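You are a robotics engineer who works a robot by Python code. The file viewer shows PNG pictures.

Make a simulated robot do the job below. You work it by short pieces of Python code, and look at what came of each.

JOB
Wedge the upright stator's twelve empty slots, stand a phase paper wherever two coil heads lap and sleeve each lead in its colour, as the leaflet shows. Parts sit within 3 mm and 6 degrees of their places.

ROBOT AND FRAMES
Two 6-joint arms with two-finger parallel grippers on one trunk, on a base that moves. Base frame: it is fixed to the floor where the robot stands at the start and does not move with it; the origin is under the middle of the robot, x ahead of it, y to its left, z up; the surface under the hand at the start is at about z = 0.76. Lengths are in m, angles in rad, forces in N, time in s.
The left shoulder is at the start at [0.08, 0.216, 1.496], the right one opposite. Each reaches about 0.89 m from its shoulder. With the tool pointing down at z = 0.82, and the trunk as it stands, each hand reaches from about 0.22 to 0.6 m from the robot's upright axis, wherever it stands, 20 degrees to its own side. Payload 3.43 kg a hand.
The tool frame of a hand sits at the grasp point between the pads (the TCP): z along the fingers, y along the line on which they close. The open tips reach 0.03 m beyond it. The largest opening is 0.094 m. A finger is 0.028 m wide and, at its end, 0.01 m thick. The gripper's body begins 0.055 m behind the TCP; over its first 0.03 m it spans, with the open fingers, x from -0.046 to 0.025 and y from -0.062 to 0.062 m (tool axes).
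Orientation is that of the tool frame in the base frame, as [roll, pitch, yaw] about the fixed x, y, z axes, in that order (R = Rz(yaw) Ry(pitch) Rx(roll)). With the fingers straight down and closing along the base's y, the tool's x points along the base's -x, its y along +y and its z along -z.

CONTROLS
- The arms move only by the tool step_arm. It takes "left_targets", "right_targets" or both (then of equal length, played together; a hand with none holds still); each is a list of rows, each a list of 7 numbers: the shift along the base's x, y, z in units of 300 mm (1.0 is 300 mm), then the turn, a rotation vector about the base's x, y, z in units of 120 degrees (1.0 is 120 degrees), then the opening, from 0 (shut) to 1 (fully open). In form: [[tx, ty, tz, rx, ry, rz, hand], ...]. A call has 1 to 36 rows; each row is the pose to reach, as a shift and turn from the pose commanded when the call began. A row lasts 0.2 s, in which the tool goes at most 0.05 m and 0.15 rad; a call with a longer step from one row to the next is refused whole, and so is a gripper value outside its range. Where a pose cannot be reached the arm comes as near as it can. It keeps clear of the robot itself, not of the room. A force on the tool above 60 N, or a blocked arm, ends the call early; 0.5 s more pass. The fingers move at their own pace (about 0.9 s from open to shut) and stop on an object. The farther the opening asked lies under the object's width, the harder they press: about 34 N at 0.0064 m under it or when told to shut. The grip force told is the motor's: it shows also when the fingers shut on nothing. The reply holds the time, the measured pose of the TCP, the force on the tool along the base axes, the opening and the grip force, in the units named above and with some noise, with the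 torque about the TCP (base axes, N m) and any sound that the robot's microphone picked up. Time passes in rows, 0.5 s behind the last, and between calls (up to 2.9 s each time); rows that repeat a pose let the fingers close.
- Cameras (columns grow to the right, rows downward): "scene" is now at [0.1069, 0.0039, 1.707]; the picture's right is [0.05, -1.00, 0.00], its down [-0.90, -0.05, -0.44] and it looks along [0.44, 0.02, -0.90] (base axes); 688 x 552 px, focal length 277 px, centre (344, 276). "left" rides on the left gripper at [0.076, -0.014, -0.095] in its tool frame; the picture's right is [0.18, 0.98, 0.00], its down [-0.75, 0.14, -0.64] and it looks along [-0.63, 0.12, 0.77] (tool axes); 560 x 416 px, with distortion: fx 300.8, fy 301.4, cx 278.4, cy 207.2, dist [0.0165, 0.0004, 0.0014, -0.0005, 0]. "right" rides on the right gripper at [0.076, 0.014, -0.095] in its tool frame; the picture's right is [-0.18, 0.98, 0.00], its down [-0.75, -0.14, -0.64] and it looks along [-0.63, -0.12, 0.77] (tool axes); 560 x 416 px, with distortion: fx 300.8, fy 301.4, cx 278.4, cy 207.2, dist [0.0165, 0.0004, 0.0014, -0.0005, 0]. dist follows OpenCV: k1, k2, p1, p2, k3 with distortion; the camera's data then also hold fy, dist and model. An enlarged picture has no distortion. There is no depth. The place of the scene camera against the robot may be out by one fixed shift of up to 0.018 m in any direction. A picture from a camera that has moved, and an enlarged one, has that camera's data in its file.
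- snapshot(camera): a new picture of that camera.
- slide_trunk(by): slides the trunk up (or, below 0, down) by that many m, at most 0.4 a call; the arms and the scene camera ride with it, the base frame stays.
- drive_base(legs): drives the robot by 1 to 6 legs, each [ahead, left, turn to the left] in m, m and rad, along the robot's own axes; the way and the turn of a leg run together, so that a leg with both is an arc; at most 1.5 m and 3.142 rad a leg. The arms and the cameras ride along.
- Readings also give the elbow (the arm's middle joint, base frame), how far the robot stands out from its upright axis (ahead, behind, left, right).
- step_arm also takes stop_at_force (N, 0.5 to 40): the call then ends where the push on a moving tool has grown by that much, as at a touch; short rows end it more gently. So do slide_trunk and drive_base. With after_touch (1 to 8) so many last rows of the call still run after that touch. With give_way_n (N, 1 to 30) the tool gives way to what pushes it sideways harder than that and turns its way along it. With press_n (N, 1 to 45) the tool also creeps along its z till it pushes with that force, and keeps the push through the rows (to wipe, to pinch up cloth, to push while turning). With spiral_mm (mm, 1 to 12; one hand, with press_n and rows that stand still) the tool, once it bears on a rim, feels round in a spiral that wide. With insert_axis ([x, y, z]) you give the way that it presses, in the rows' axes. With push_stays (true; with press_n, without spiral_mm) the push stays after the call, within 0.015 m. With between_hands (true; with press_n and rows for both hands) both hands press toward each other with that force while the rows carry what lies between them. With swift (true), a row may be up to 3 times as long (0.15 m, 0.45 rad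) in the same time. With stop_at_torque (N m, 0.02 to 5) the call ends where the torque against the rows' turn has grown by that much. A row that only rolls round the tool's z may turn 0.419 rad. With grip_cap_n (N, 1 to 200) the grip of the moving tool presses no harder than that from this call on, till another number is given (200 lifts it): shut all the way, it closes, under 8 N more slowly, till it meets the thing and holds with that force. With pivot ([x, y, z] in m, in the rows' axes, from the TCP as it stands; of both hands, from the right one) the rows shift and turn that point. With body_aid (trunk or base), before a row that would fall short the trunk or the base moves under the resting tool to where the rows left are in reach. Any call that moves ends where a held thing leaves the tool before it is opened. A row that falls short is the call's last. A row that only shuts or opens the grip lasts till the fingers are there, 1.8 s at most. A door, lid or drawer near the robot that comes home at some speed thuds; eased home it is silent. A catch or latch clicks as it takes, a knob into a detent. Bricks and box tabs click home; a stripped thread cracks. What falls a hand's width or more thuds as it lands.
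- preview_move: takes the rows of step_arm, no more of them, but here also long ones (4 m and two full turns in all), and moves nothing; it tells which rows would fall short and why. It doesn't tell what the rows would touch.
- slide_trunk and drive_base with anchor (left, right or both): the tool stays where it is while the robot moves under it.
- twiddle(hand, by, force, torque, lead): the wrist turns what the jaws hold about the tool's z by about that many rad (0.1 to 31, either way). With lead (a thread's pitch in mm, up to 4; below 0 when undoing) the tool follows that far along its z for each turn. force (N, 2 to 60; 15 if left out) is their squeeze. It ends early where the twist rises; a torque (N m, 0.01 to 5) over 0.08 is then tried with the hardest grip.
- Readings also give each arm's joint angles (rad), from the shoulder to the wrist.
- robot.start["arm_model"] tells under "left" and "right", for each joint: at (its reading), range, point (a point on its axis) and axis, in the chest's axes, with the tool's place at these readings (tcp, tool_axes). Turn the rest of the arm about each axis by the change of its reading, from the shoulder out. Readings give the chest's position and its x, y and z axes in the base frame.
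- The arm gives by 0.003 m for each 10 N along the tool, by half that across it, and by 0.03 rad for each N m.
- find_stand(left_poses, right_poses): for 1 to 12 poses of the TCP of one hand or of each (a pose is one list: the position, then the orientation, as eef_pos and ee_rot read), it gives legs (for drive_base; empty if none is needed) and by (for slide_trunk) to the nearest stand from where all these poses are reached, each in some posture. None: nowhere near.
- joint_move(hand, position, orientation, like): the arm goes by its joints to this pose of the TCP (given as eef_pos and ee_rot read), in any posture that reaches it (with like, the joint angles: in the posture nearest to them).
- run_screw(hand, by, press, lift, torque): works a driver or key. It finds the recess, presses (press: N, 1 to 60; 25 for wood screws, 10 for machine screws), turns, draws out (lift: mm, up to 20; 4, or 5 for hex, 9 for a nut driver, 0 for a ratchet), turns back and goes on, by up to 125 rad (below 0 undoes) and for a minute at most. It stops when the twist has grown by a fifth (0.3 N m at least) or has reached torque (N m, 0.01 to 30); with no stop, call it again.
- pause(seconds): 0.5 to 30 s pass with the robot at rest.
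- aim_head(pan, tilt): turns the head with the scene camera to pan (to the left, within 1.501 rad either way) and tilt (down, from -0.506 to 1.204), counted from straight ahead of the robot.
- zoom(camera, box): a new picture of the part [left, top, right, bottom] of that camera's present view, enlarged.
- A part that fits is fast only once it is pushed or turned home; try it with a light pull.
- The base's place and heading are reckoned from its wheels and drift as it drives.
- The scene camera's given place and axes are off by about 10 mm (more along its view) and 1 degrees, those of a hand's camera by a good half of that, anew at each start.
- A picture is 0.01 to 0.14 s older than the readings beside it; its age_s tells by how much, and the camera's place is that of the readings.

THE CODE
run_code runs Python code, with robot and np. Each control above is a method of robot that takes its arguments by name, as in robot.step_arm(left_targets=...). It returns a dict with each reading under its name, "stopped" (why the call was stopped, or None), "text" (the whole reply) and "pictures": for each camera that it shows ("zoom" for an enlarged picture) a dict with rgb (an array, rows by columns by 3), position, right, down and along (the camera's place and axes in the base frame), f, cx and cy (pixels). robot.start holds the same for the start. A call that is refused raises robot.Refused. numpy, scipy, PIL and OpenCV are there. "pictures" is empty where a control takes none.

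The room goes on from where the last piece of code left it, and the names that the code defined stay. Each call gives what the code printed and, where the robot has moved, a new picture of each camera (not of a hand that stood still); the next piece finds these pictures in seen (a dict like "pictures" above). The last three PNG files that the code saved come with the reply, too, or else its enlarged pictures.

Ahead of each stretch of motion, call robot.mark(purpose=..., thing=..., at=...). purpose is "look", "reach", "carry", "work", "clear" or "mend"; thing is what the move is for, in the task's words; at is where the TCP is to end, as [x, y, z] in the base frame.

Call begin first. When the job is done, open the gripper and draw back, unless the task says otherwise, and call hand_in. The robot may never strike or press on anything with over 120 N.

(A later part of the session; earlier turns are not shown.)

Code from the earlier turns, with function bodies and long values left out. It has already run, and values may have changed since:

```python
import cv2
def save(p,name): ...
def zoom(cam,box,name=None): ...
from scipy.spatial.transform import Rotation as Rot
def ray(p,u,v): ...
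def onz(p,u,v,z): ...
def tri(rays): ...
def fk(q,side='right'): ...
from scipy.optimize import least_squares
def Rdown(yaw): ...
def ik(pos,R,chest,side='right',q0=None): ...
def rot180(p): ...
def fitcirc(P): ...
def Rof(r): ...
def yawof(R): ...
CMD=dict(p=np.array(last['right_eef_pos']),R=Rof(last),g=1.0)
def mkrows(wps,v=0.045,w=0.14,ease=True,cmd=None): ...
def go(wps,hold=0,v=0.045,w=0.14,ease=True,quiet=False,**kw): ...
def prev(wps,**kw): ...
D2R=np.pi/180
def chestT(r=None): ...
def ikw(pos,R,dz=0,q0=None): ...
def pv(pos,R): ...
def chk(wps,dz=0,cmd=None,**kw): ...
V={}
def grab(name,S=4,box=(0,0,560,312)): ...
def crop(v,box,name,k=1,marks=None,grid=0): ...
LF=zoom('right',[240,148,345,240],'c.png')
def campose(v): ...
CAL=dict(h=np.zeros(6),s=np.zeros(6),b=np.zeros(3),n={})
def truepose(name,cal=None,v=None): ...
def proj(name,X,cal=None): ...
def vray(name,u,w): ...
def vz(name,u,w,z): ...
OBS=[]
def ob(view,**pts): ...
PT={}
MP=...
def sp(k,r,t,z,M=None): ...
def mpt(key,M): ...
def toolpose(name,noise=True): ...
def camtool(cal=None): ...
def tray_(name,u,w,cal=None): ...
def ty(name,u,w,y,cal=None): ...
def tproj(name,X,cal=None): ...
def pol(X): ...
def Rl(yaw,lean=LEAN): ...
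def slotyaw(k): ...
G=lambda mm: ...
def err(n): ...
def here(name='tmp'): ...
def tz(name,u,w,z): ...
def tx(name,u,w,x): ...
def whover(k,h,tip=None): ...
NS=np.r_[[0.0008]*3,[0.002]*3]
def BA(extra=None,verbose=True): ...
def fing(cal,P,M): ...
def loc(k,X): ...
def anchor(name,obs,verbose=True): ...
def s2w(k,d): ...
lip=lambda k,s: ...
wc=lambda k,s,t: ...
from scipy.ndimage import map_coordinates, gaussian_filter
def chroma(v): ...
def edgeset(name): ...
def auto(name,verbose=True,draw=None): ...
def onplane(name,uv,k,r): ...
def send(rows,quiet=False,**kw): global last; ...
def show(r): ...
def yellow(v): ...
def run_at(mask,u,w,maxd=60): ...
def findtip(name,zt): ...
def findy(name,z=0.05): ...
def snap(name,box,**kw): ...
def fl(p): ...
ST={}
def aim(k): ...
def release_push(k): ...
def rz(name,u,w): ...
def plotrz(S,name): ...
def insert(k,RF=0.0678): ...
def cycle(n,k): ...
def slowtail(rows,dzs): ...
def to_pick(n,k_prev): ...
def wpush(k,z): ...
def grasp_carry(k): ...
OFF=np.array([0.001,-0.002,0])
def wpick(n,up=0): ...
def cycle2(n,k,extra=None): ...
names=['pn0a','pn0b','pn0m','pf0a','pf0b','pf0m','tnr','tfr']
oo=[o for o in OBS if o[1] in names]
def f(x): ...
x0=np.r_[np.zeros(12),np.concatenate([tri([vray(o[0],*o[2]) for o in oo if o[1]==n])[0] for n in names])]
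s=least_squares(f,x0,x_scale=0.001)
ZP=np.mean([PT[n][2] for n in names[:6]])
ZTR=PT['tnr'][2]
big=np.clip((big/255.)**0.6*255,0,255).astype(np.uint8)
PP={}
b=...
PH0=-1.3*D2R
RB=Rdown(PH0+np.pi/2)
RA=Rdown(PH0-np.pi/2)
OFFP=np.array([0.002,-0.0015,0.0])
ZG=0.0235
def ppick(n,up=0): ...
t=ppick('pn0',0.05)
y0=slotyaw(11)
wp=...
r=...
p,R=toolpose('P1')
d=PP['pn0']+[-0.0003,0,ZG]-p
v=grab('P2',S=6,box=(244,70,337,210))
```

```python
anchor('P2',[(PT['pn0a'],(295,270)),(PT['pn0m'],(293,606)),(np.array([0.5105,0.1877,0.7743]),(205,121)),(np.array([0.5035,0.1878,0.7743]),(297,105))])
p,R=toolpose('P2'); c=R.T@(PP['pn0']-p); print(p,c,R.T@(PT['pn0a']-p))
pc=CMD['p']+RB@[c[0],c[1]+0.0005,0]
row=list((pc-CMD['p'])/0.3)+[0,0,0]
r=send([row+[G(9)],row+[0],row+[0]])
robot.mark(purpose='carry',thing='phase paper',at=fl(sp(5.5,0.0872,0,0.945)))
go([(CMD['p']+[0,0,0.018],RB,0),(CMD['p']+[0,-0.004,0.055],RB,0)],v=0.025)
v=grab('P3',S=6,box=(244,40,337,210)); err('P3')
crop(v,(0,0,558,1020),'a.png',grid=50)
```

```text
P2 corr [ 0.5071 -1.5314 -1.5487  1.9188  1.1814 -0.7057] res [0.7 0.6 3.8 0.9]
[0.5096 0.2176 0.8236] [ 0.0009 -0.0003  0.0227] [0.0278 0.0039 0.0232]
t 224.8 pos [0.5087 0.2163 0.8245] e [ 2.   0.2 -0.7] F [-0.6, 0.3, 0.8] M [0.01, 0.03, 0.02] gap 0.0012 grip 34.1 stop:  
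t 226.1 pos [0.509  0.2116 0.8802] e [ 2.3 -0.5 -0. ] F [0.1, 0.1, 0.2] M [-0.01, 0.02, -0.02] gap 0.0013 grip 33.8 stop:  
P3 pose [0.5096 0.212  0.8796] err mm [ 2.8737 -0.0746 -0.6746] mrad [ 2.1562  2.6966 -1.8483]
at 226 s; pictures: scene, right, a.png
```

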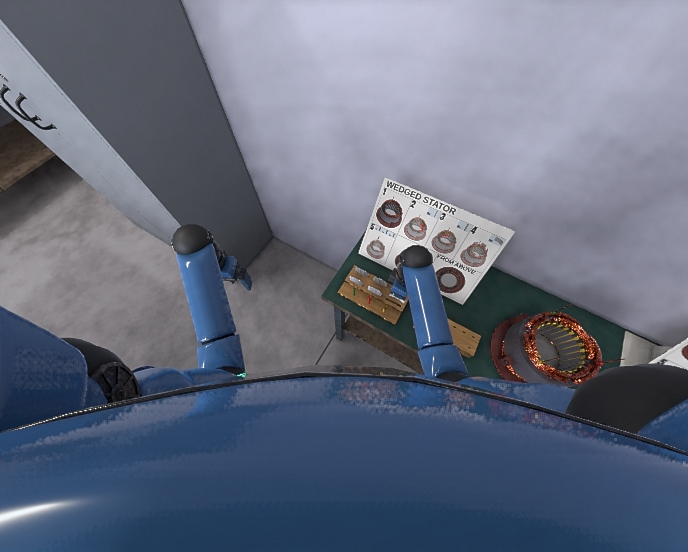

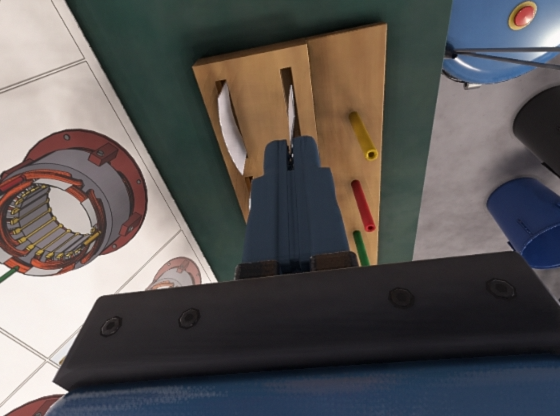

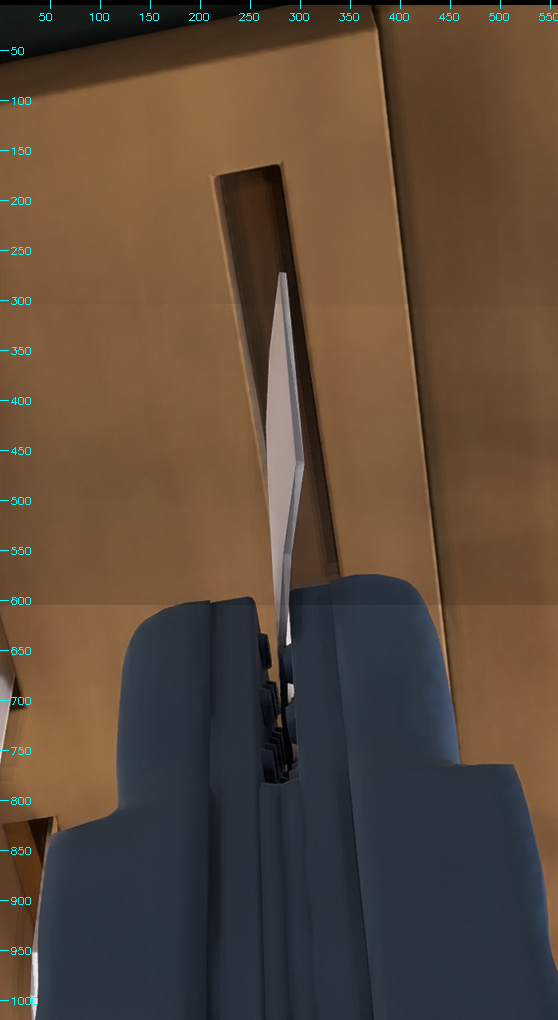

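```python
a=tz('P3',300,462,0.0234); b=tx('P3',282.5,272,a[0]); print(a,b,b[2]-a[2])
def paperpts(x0,ztop,H,sgn=1,y0=-0.00055,RP=0.0871):
    # paper in the tool frame; sgn=+1: centre of curvature on +y
    t=np.linspace(-18,18,9)*D2R+x0/RP
    return np.c_[RP*np.sin(t),sgn*(y0+RP*(1-np.cos(t))),np.full(9,ztop)],np.c_[RP*np.sin(t),sgn*(y0+RP*(1-np.cos(t))),np.full(9,ztop+H)]
T,B=paperpts(0.0,0.0234,b[2]-a[2]); print(T[-1],B[-1])
crop(V['P3'],(200,250,380,700),'a.png',k=2.4,grid=20,marks=np.r_[tproj('P3',T[4:]),tproj('P3',B[3:])])
```

```text
[0.0267 0.0041 0.0234] [0.0267 0.0038 0.0637] 0.04027645193024516
[0.0269 0.0037 0.0234] [0.0269 0.0037 0.0637]
at 226 s; pictures: a.png
```

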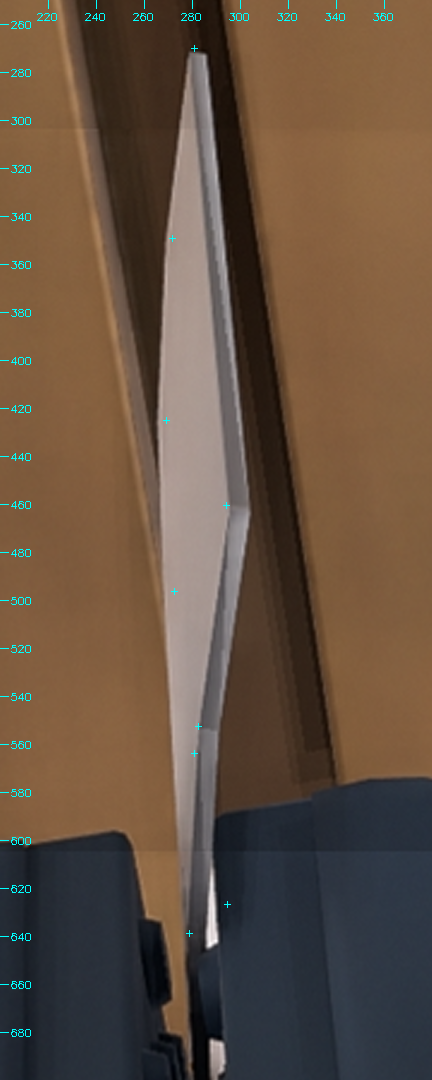

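```python
RP=0.0871; HP=0.0403
def pk_(j): return 4*j+1.5
def pyaw(j,sgn):
    y=slotyaw(pk_(j))+sgn*np.pi/2
    while y>137*D2R: y-=2*np.pi
    return y
def paper_carry(j,sgn,zb,ez):
    k=pk_(j); y1=pyaw(j,sgn); y0=yawof(CMD['R']); R=Rdown(y1); p=CMD['p']
    h=sp(k,RP-0.0005,0,0.917+zb)-np.r_[OFF[:2],ez]; zc_=0.936+zb; Y=lambda f: Rdown(y0+(y1-y0)*f)
    wp=[]
    if p[2]<0.85: wp+=[(p+[0,0,0.02],CMD['R'],0),(p+[0,-0.008,0.06],Y(0.02),0)]
    wp+=[(np.array([0.55,0.03,0.97]),Y(0.42),0),(np.array([0.567,-0.11,zc_-0.001]),Y(0.75),0)]
    if j in (2,3): wp+=[(np.array([0.567,-0.15,zc_]),Y(0.9),0)]
    else: wp+=[(np.array([0.572,-0.2,zc_]),Y(0.92),0),(np.r_[(h+s2w(k,[-0.035,0,0]))[:2],zc_],R,0)]
    wp+=[(np.r_[h[:2],zc_-0.002],R,0)]
    assert chk(wp,v=0.04)<0.001
    rows=mkrows(wp,v=0.04); dz=zc_-0.002-h[2]; rows=slowtail(rows,list(np.array([0.33,0.28,0.2,0.12,0.07])*dz)); assert len(rows)<=36
    robot.mark(purpose='carry',thing='phase paper',at=fl(h-[0,0,0.035])); r=send(rows); assert not r['stopped']
def paper_look(j,sgn,T,B):
    k=pk_(j); v=grab('ph',S=5,box=(130,20,460,240)); CAL['n'].pop('ph',None); q=auto('ph'); p,R=toolpose('ph')
    Bw=p+B@R.T; print('bottom edge',[tuple(float(x) for x in pol(b)) for b in Bw[[0,4,8]]],'tool-cmd',(p-CMD['p'])*1000,'rot',Rot.from_matrix(R@CMD['R'].T).as_rotvec()*1000)
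    mk=list(tproj('ph',np.array([T[-1],B[-1]])))+[proj('ph',wc(kk,s,t))[0] for kk in range(24) for s in (-1,1) for t in (-1,1)]
    crop(v,(0,0,1650,1100),'a.png',k=0.8,marks=mk,grid=100)
    return Bw
T,B=paperpts(0.0,0.0234,HP,1,y0=-0.0004)
paper_carry(1,1,0.0637,-0.0005); Bw=paper_look(1,1,T,B)
```

```text
rows 15 err 0.0000 j6 min -1.968 j4 min 1.35 j7 -2.10..-0.98
t 230.4 pos [ 0.6547 -0.2532  0.9809] e [ 2.  -2.3 -0.3] F [1.2, -0.2, 0.4] M [0.03, -0.01, 0.0] gap 0.0013 grip 33.8 stop:  
ph auto n 75 8 med res 0.96 corr [-0.2 -1.1  0.4  0.3 -0.3 -2.8]
bottom edge [(0.0882, 107.0, 0.9179), (0.0886, 89.3, 0.9178), (0.0889, 71.7, 0.9177)] tool-cmd [ 2.8812 -3.3643  0.3202] rot [4.0858 4.2442 1.0643]
at 230 s; pictures: scene, right, a.png
```

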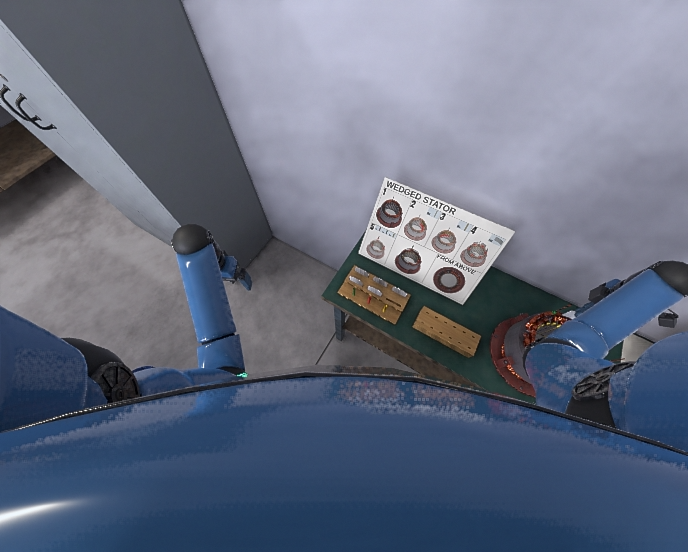

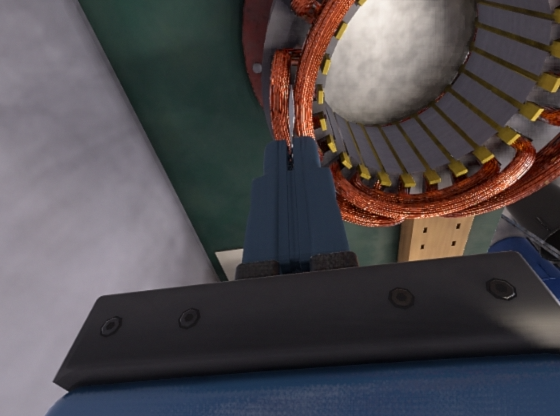

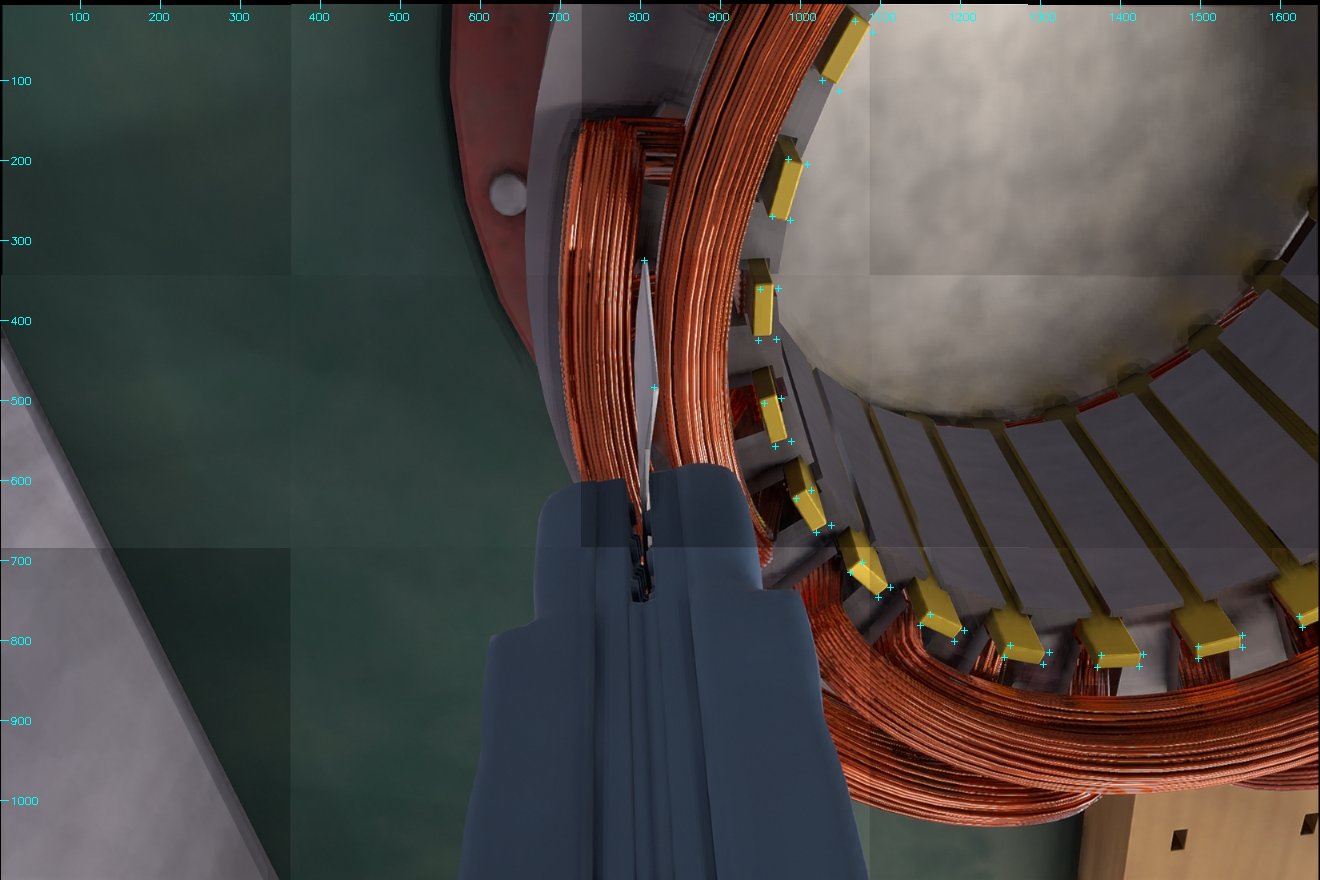

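```python
from scipy.spatial import ConvexHull
def auto2(name,verbose=True):
    v=V[name]; a_=cv2.GaussianBlur(v['rgb'].astype(np.float32),(0,0),0.8); s_=a_.sum(2)+30
    ch=np.clip((a_[...,1]-a_[...,2])/s_,0.08,0.24)-0.08; blue=cv2.dilate((((a_[...,2]-a_[...,0])/s_)>0.07).astype(np.uint8),np.ones((7,7),np.uint8))>0; blue|=v['rgb'].sum(2)==0
    H,W=ch.shape; CAL['n'][name]=np.zeros(6); A=[];B=[];C=[]
    for k in range(24):
        P=np.array([sp(k,MP['rw']+t*0.00145,s*0.0039,z) for z in (MP['zw'],MP['zc']+0.003) for s,t in [(-1,-1),(1,-1),(1,1),(-1,1)]])
        o,Rc=truepose(name)
        if ((P-o)@Rc)[:,2].min()<0.03: continue
        U=proj(name,P); hv=ConvexHull(U).vertices
        for i in range(len(hv)):
            a,b=hv[i],hv[(i+1)%len(hv)]
            if (a>=4 and b>=4) or np.linalg.norm(U[a]-U[b])<12: continue
            A.append(P[a]*0.8+P[b]*0.2);B.append(P[a]*0.2+P[b]*0.8);C.append(P.mean(0))
    A,B,C=map(np.array,(A,B,C))
    def geo():
        a=proj(name,A);b=proj(name,B);c=proj(name,C); t=b-a; n=np.c_[-t[:,1],t[:,0]]; n/=np.linalg.norm(n,axis=1)[:,None]; n*=np.sign(((c-(a+b)/2)*n).sum(1))[:,None]; return a,b,n
    sm=lambda im,P: map_coordinates(im,[P[...,1],P[...,0]],order=1,mode='constant',cval=0)
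    a,b,n=geo(); m=(a+b)/2; ok=(m[:,0]>30)&(m[:,0]<W-30)&(m[:,1]>30)&(m[:,1]<H-30); chs=gaussian_filter(ch,2); best=(-1,0,0)
    for dx in range(-40,41,2):
        for dy in range(-40,41,2):
            mm=m[ok]+[dx,dy]; sc=(sm(chs,mm+4*n[ok])-sm(chs,mm-4*n[ok])).sum()
            if sc>best[0]: best=(sc,dx,dy)
    sh=np.array(best[1:],float)
    for it,rng in enumerate([8,6,4,4]):
        a,b,n=geo()
        if it==0: a=a+sh;b=b+sh
        ds=np.arange(-rng-3,rng+3.01,0.5); ts=np.linspace(0,1,7)
        P=a[:,None,None,:]+(b-a)[:,None,None,:]*ts[None,:,None,None]+n[:,None,None,:]*ds[None,None,:,None]
        inside=(P[...,0].min((1,2))>1)&(P[...,0].max((1,2))<W-2)&(P[...,1].min((1,2))>1)&(P[...,1].max((1,2))<H-2)
        pr=sm(ch,P).mean(1); bl=sm(blue.astype(np.float32),P).max((1,2))
        g=pr[:,4:]-pr[:,:-4]; dg=ds[2:-2]; j=np.clip(g.argmax(1),2,len(dg)-3); ii=np.arange(len(g))
        w5=np.stack([np.clip(g[ii,j+q],0,None)**2 for q in (-2,-1,0,1,2)],1); d=dg[j]+(w5*np.array([-1,-.5,0,.5,1])).sum(1)/(w5.sum(1)+1e-12)
        good=inside&(bl<0.1)&(g[ii,j]>0.04); Q=(a+b)/2+n*d[:,None]; M=(A+B)[good]/2
        def f(e):
            CAL['n'][name]=e; return np.r_[(((proj(name,M)-Q[good])*n[good]).sum(1)-0.5)/1.3,e/NS]
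        s=least_squares(f,CAL['n'][name].copy(),loss='soft_l1',f_scale=1.5,x_scale=0.001); CAL['n'][name]=s.x
    res=s.fun[:-6]*1.3
    if verbose: print(name,'auto2 n',good.sum(),'med res %.2f'%np.median(np.abs(res)),'corr',np.round(s.x*1000,1))
    return np.median(np.abs(res)),good.sum()
def paper_eval(T,B):
    q=auto2('ph'); p,R=toolpose('ph'); v=V['ph']
    Bw=p+B@R.T; print('bottom edge',[tuple(float(x) for x in pol(b)) for b in Bw[[0,4,8]]],'tool-cmd',(p-CMD['p'])*1000,'rot',Rot.from_matrix(R@CMD['R'].T).as_rotvec()*1000)
    mk=list(tproj('ph',np.array([T[-1],B[-1]])))+[proj('ph',wc(kk,s,t))[0] for kk in range(24) for s in (-1,1) for t in (-1,1)]
    g=tproj('ph',B[-1])[0]; crop(v,(g[0]-330,g[1]-200,g[0]+330,g[1]+400),'a.png',k=1.3,marks=mk,grid=50)
    return Bw,q
Bw,q=paper_eval(T,B)
print('gap edges',[tuple(float(x) for x in pol(vz('ph',*uv,0.906))) for uv in [(799,260),(829,260),(793,330),(822,330),(803,200),(841,200)]])
```

```text
ph auto2 n 38 med res 1.41 corr [-0.9  0.1 -0.5 -0.2 -0.3 -0.4]
bottom edge [(0.0878, 107.9, 0.9171), (0.0879, 90.0, 0.917), (0.088, 72.2, 0.9169)] tool-cmd [ 2.1969 -2.2099 -0.5254] rot [3.5724 4.2393 3.4546]
gap edges [(0.0889, 70.2, 0.906), (0.0857, 69.8, 0.906), (0.0885, 74.9, 0.906), (0.0853, 74.7, 0.906), (0.0898, 66.4, 0.906), (0.086, 65.8, 0.906)]
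at 230 s; pictures: a.png
```

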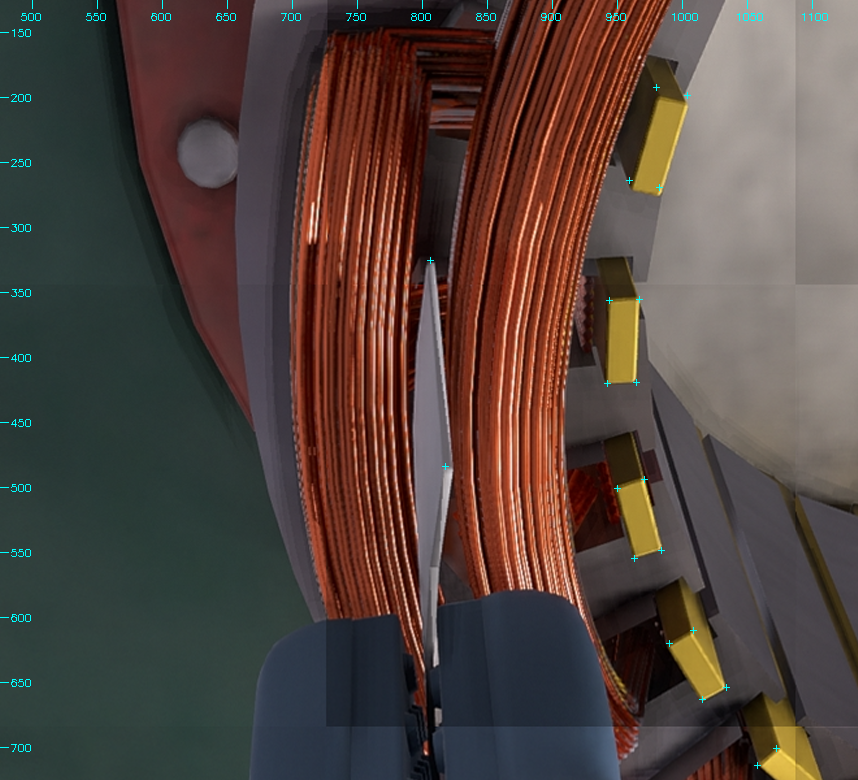

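```python
def paper_down(j,Bw,F=6,zend=0.9445):
    k=pk_(j); c=loc(k,Bw[4]); p,R=toolpose('ph'); d=s2w(k,[RP-np.hypot(c[0],c[1]),-c[1],0]); tot=p[2]-zend
    zs=[0.0,0.003,0.006]+list(np.linspace(0.006,tot-0.009,5)[1:])+list(tot-np.array([0.006,0.004,0.002,0]))
    return send([list((d-[0,0,z])/0.3)+[0,0,0,0] for z in zs],stop_at_force=F)
r=paper_down(1,Bw)
v=grab('ph',S=5,box=(130,20,460,240)); Bw,q=paper_eval(T,B)
```

```text
t 232.9 pos [ 0.6547 -0.2539  0.9563] e [ 2.9 -3.   0. ] F [-0.4, -0.3, 2.4] M [0.03, -0.03, 0.02] gap 0.0013 grip 33.4 stop: stopped in row 10 (right hand): the force on the tool changed by as much as 
ph auto2 n 37 med res 1.41 corr [-2.1  0.1  0.1  0.2  0.5  0.6]
bottom edge [(0.0872, 107.9, 0.8917), (0.0873, 89.9, 0.8917), (0.0875, 72.0, 0.8916)] tool-cmd [ 2.2672 -2.2535 -0.9287] rot [2.1814 1.8561 3.7496]
at 233 s; pictures: scene, right, a.png
```

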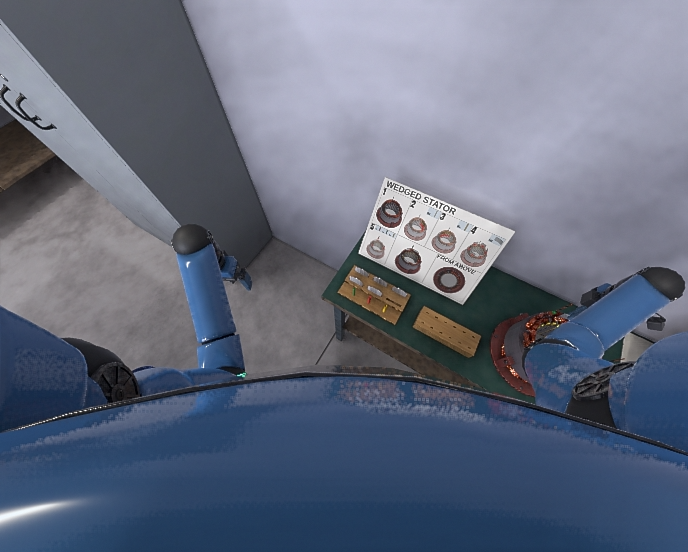

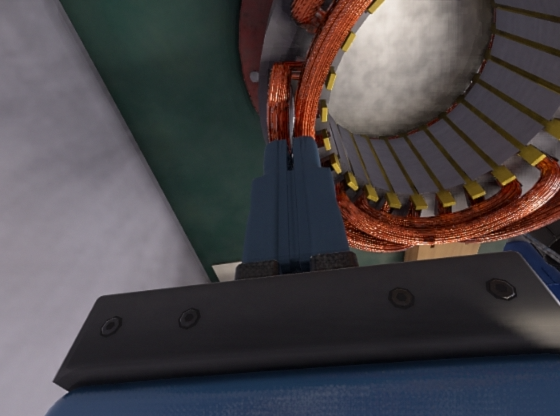

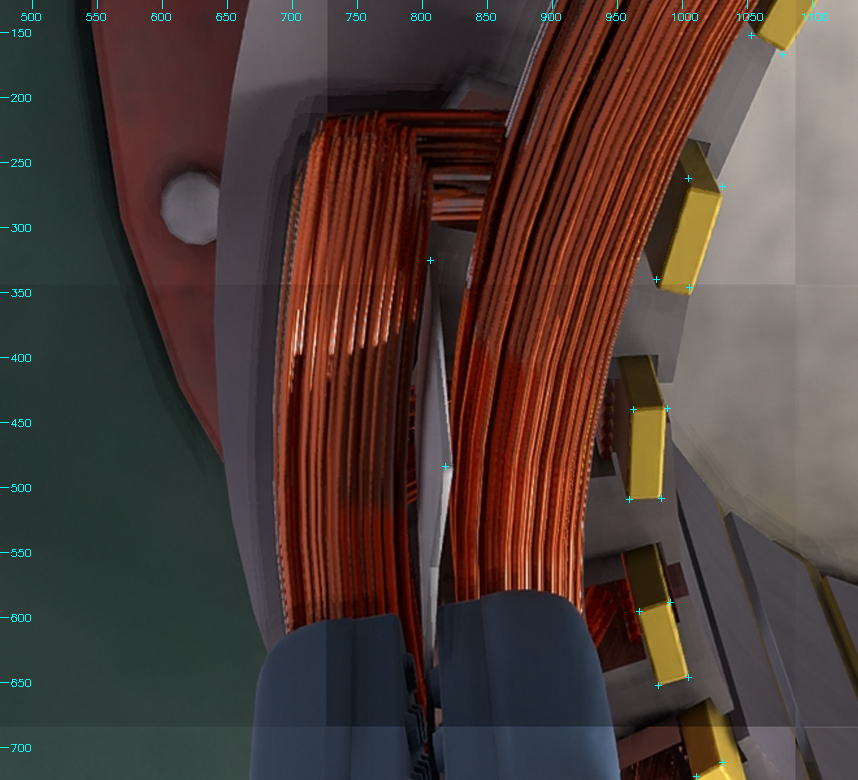

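```python
import glob,os
fs=sorted(glob.glob('*zoom*.png')); print(len(fs),fs[:3],fs[28:50])
LZ=zoom('scene',[385,243,435,283],'a.png')
```

```text
0 [] []
at 233 s; pictures: a.png
```

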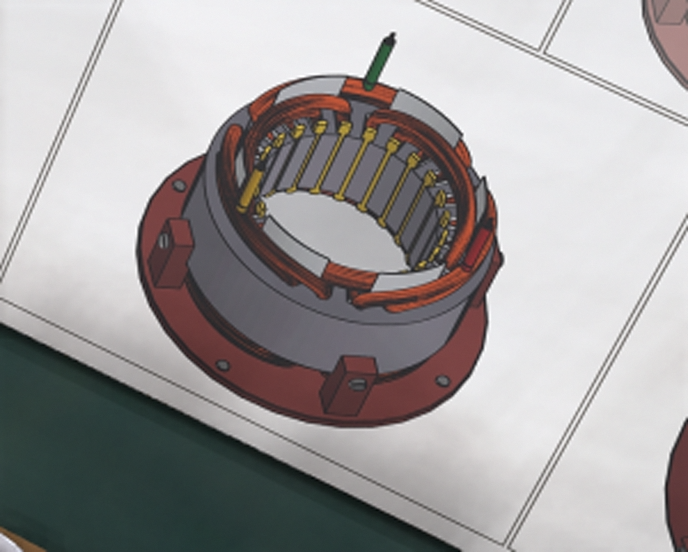

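```python
crop(LZ,(130,20,520,440),'a.png',k=3,grid=20)
```

```text
at 233 s; pictures: a.png
```

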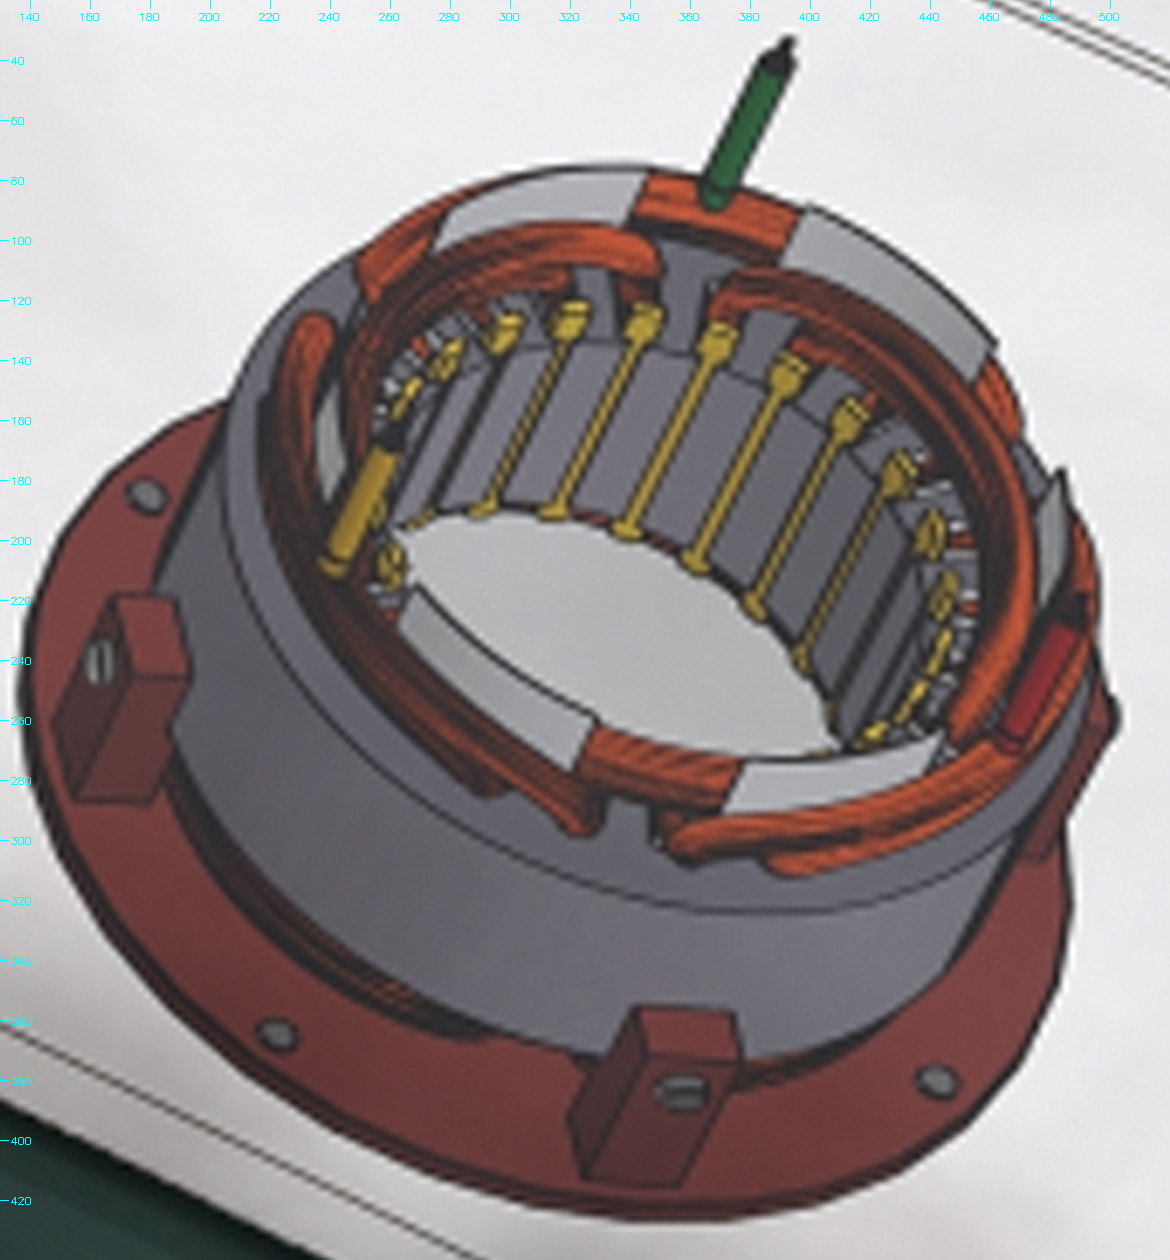

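```python
def ang(th,R,z): return sp(th/15-0.5,R,0,z)
zbolt=PT['bolt1'][2]; Rb=pol(PT['bolt1'])[0]; print(pol(PT['bolt1']),pol(PT['bolt2']),pol(PT['gtip']),pol(PT['rtip']),pol(PT['ytip']),pol(PT['gcol']))
KP=[(ang(180,Rb,zbolt),(147,497)),(ang(270,Rb,zbolt),(277,1035)),(ang(0,Rb,zbolt),(937,1082)),(ang(120,0.095,0.986),(790,39)),(ang(240,0.095,0.9146),(333,568)),(ang(120,0.095,0.9146),(713,198)),(ang(0,0.095,0.9146),(1010,745))]
for k,uv in {8:(647,310),7:(722,327),6:(794,359),5:(856,404),4:(908,460),9:(575,307),10:(512,320)}.items(): KP.append((sp(k,MP['rw'],0,MP['zw']),uv))
for k,uv in {8:(553,516),7:(626,535),6:(694,567),9:(483,513)}.items(): KP.append((sp(k,MP['rw'],0,MP['zc']-0.092),uv))
c0=np.array([MP['cx'],MP['cy'],0.85]); A=[];b=[]
for X,(u,w) in KP:
    x=np.r_[(X-c0)*10,1]; u/=1000;w/=1000; A+=[np.r_[x,0,0,0,0,-u*x[:3]],np.r_[0,0,0,0,x,-w*x[:3]]]; b+=[u,w]
Pm=np.r_[np.linalg.lstsq(np.array(A),np.array(b),rcond=None)[0],1].reshape(3,4)
def lp(X): y=Pm@np.r_[(X-c0)*10,1]; return y[:2]/y[2]*1000
print(np.round([np.linalg.norm(lp(X)-uv) for X,uv in KP],1))
for th,uv in [(108,(808,206)),(72,(997,343)),(132,(648,170)),(252,(415,587)),(288,(598,718)),(312,(742,763)),(348,(945,728)),(48,(1062,470))]:
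    s=least_squares(lambda x: lp(ang(x[0],RP,x[1]))-uv,[th,0.92],x_scale=[1,0.001]); print(th,s.x)
s=least_squares(lambda x: lp(ang(120,0.095,x[0]))-(776,60),[0.97],x_scale=[0.001]); print('sleeve top',s.x)
```

```text
(np.float64(0.118), np.float64(180.2), np.float64(0.7656)) (np.float64(0.1172), np.float64(270.3), np.float64(0.7638)) (np.float64(0.0952), np.float64(119.5), np.float64(0.9858)) (np.float64(0.0947), np.float64(0.4), np.float64(0.9852)) (np.float64(0.094), np.float64(240.0), np.float64(0.9869)) (np.float64(0.0943), np.float64(120.2), np.float64(0.9152))
[ 4.7  1.6  2.5  2.3  1.7 11.6  4.1  2.7  3.1  3.2  3.5  3.4  2.2  3.5  2.4  2.2  0.7  4.2]
108 [107.7214   0.9308]
72 [71.701   0.9315]
132 [132.6922   0.9301]
252 [252.1348   0.9319]
288 [288.2125   0.9335]
312 [311.992    0.9299]
348 [347.6118   0.9299]
48 [47.0224  0.9316]
sleeve top [0.976]
at 233 s; pictures: none, as the robot has not moved
```

```python
robot.mark(purpose='work',thing='phase paper',at=fl(CMD['p']-[0,0,0.001]))
r=send([[0,0,-z/0.3,0,0,0,0] for z in (0.002,0.004,0.006,0.008,0.010)],stop_at_force=11)
v=grab('ph',S=5,box=(130,20,460,240)); Bw,q=paper_eval(T,B)
```

```text
t 234.4 pos [ 0.6536 -0.2519  0.9555] e [ 1.8 -1.   0. ] F [-0.1, -1.1, 3.2] M [0.01, -0.01, -0.01] gap 0.0013 grip 33.9 stop: stopped in row 5 (right hand): the force on the tool changed by as much as  
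ph auto2 n 37 med res 1.52 corr [-1.  -0.7  0.4 -0.   0.3  2. ]
bottom edge [(0.0874, 108.4, 0.8915), (0.0873, 90.5, 0.8915), (0.0871, 72.5, 0.8914)] tool-cmd [ 2.0039 -1.4433 -0.3305] rot [ 3.1494 -1.8347  3.829 ]
at 234 s; pictures: scene, a.png
```

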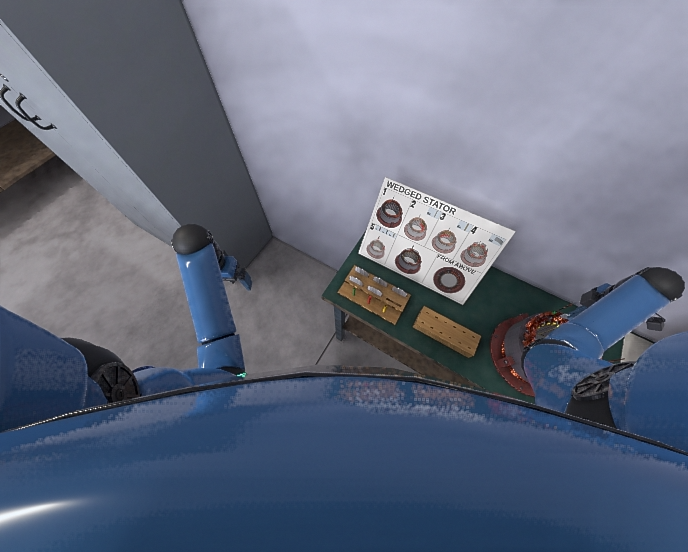

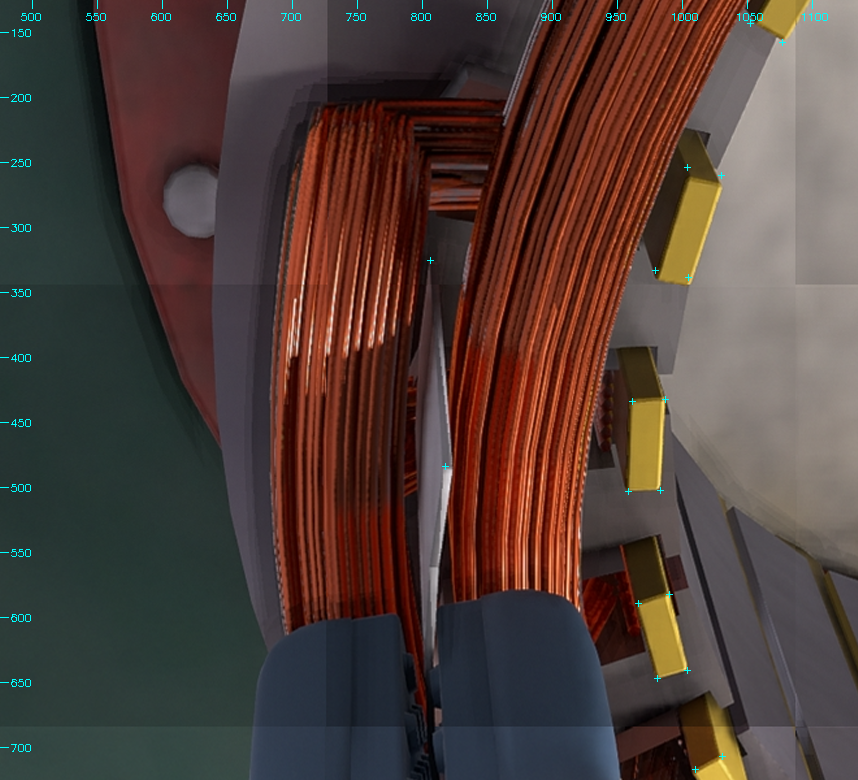

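```python
robot.mark(purpose='clear',thing='phase paper',at=fl(CMD['p']+[0,0,0.03]))
g=G(10)
send([[0,0,0,0,0,0,g],[0,0,0.012/0.3,0,0,0,g],[0,0,0.03/0.3,0,0,0,G(14)]])
v=grab('ph',S=5,box=(130,20,460,240)); auto2('ph')
def paper_marks(name,j): return np.r_[proj(name,np.array([ang(30+60*j+a,RP,0.9316) for a in np.linspace(-18,18,9)]))]
crop(v,(550,200,1150,900),'a.png',k=1.3,marks=paper_marks('ph',1),grid=50)
```

```text
t 236.0 pos [ 0.6525 -0.2512  0.9848] e [ 0.7 -0.3 -0.7] F [-0.7, 0.2, -0.3] M [-0.02, -0.01, -0.01] gap 0.0143 grip 0.0 stop:  
ph auto2 n 32 med res 1.48 corr [-0.  -0.4  0.5 -0.2 -0.6  0.3]
at 236 s; pictures: scene, right, a.png
```

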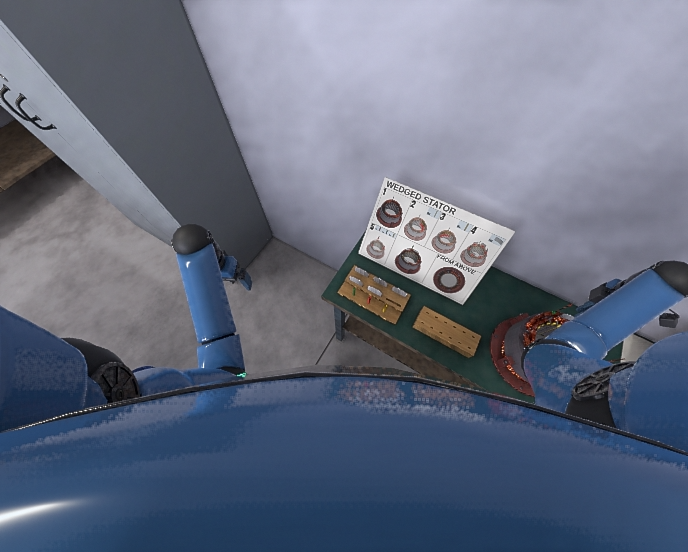

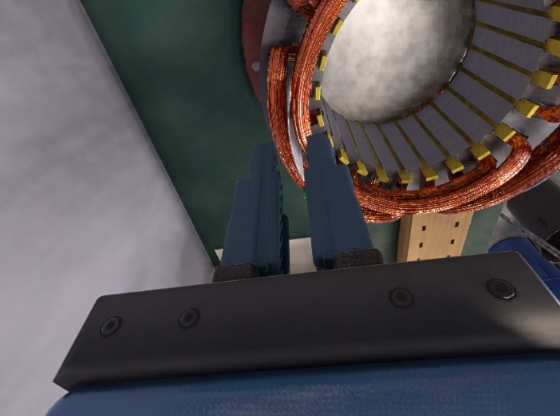

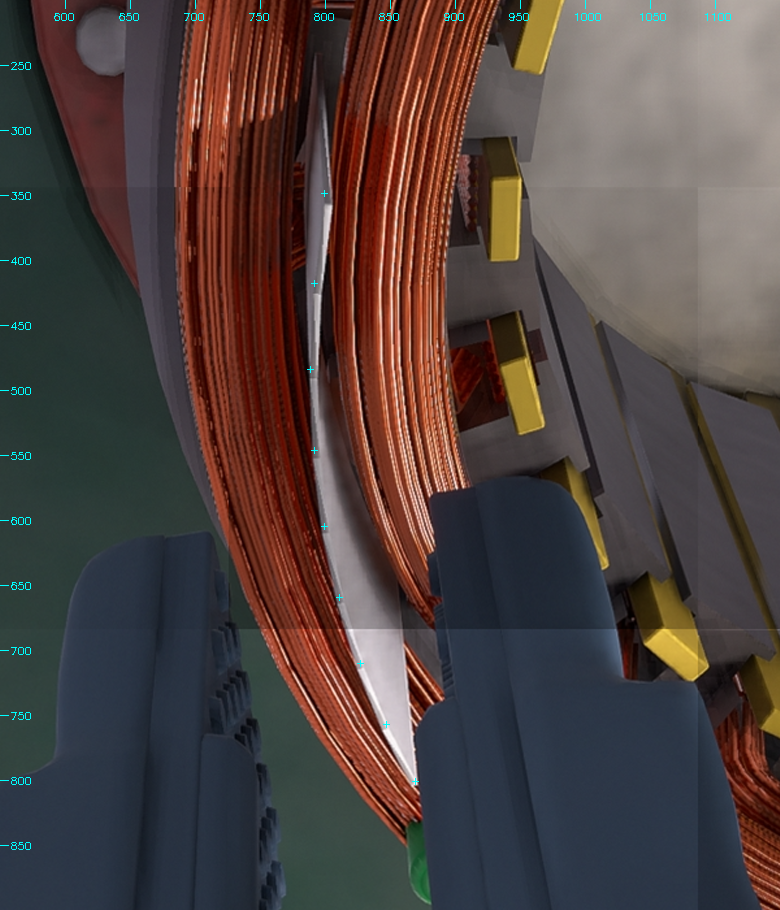

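```python
OFFP=np.array([0.0023,0.0,-0.0005]); ZG=0.0215
def to_paper(n,sgn,jprev,release=False):
    R=RB if sgn>0 else RA; y0=yawof(CMD['R']); y1=PH0+sgn*np.pi/2; Y=lambda f: Rdown(y0+(y1-y0)*f); p=CMD['p']; g=G(16); k=pk_(jprev)
    t=PP[n]+[-0.0004,0,ZG]-OFFP; wp=[]; c=dict(CMD)
    if release: c['g']=G(10); wp.append((p+[0,0,0.028],CMD['R'],G(12)))
    if jprev not in (2,3): wp+=[(np.r_[(p+s2w(k,[-0.04,0,0]))[:2],0.99],Y(0.05),g),(np.array([0.571,-0.19,0.99]),Y(0.15),g)]
    wp+=[(np.array([0.565,-0.115,0.985]),Y(0.3),g),(t+[0.003,-0.06,0.065],Y(0.93),g),(t+[0,0,0.028],R,g)]
    assert chk(wp,cmd=c)<0.001
    rows=slowtail(mkrows(wp,cmd=c),[0.012,0.009,0.005,0.002])
    if release:
        rows=[[0,0,0,0,0,0,G(10)]]+rows
    assert len(rows)<=36
    robot.mark(purpose='reach',thing='phase paper',at=fl(t)); r=send(rows); assert not r['stopped']
    v=grab('pp',S=6,box=(244,70,337,210)); CAL['n'].pop('pp',None); p,_=toolpose('pp'); ST.update(zs=[p[2],r['right_eef_pos'][2]],n=n,sgn=sgn)
    zt=np.mean(ST['zs'])-ZP; T,B=paperpts(0,zt,HP,sgn); print('ztop',zt)
    crop(v,(100,50,500,800),'a.png',k=1.3,grid=20,marks=tproj('pp',T))
to_paper('pf0',1,1)
```

```text
rows 14 err 0.0000 j6 min -1.926 j4 min 1.35 j7 -2.10..-0.99
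t 239.9 pos [0.5505 0.2157 0.8209] e [ 1.8  0.3 -2. ] F [-0.2, -0.1, 0.2] M [0.01, 0.0, 0.01] gap 0.0162 grip 0.2 stop:  
ztop 0.020235753141437884
at 240 s; pictures: scene, right, a.png
```

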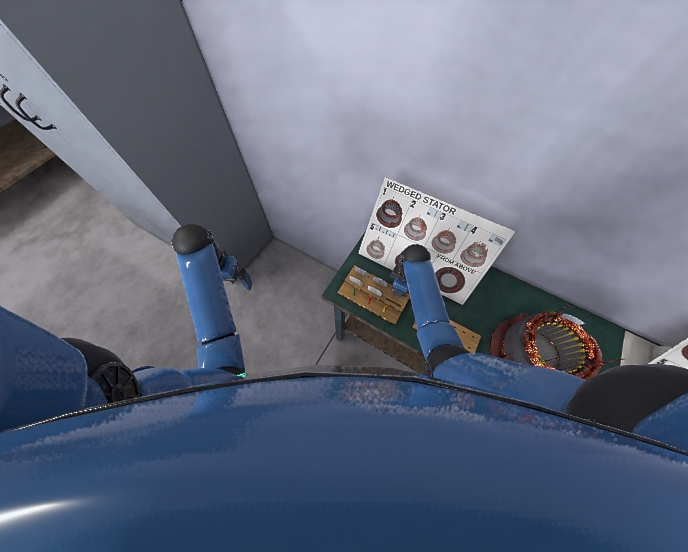

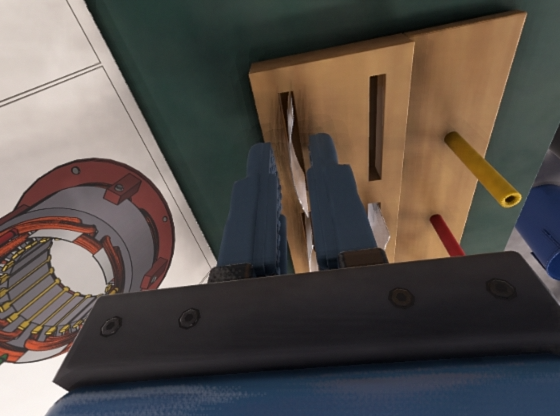

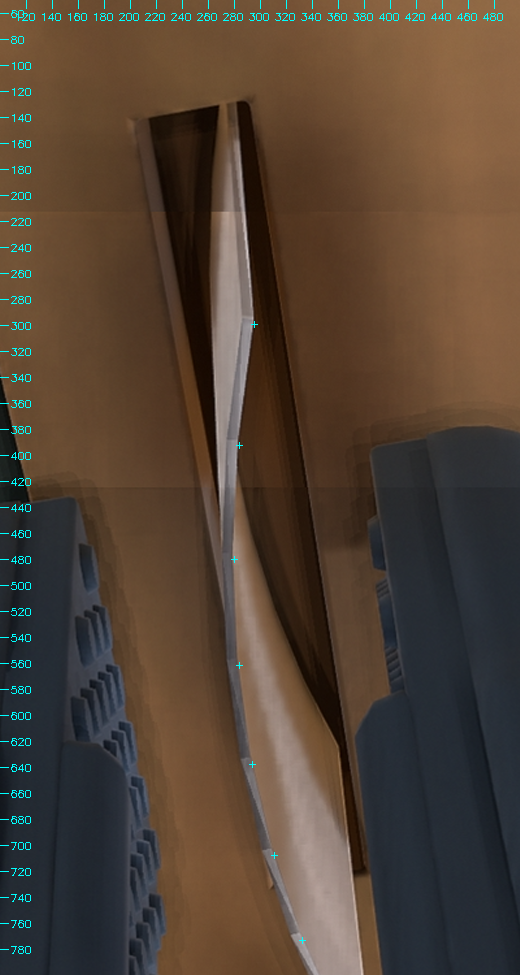

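```python
def paper_grasp(uv,j):
    sgn=ST['sgn']; zt=np.mean(ST['zs'])-ZP; c=tz('pp',*uv,zt); e=c-[0.0269,sgn*0.0039,zt]; print('corner err',e*1000)
    assert np.abs(e).max()<0.005
    row=list(CMD['R']@[e[0],e[1],0]/0.3)+[0,0,0]
    r=send(([row+[G(11)]] if np.abs(e).max()>0.0008 else [])+[row+[0],row+[0]]); ST['zs'].append(r['right_eef_pos'][2]); assert 0.0006<r['right_finger_gap']<0.003
    ST['ztop']=np.mean(ST['zs'])-ZP; ez=np.mean(ST['zs'])-CMD['p'][2]
    paper_carry(j,sgn,ST['ztop']+HP,ez)
    ST['TB']=paperpts(0.0,ST['ztop'],HP,sgn,y0=-0.0004); ST['j']=j
    grab('ph',S=5,box=(130,20,460,240)); ST['Bw'],q=paper_eval(*ST['TB'])
OFF=np.array([0.0018,-0.002,0])
paper_grasp((290,293),0)
```

```text
corner err [ 0.523  -0.4822  0.    ]
t 240.9 pos [0.5512 0.2154 0.8213] e [ 2.   0.6 -1.6] F [0.0, 0.4, -0.1] M [-0.04, 0.0, 0.01] gap 0.0012 grip 34.1 stop:  
rows 17 err 0.0000 j6 min -1.957 j4 min 1.32 j7 -1.19..-0.98
t 245.8 pos [ 0.6094 -0.3242  0.978 ] e [ 2.8  0.5 -1.3] F [0.0, 0.5, 0.5] M [-0.01, 0.04, 0.0] gap 0.0012 grip 33.5 stop:  
ph auto2 n 40 med res 1.41 corr [-0.9  0.2  0.6 -0.1  0.5  1.1]
bottom edge [(0.0854, 49.3, 0.918), (0.0849, 30.9, 0.918), (0.0847, 12.4, 0.9179)] tool-cmd [ 1.9598  0.3151 -0.7314] rot [ 2.5018 -0.9061  1.4062]
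at 246 s; pictures: scene, right, a.png
```

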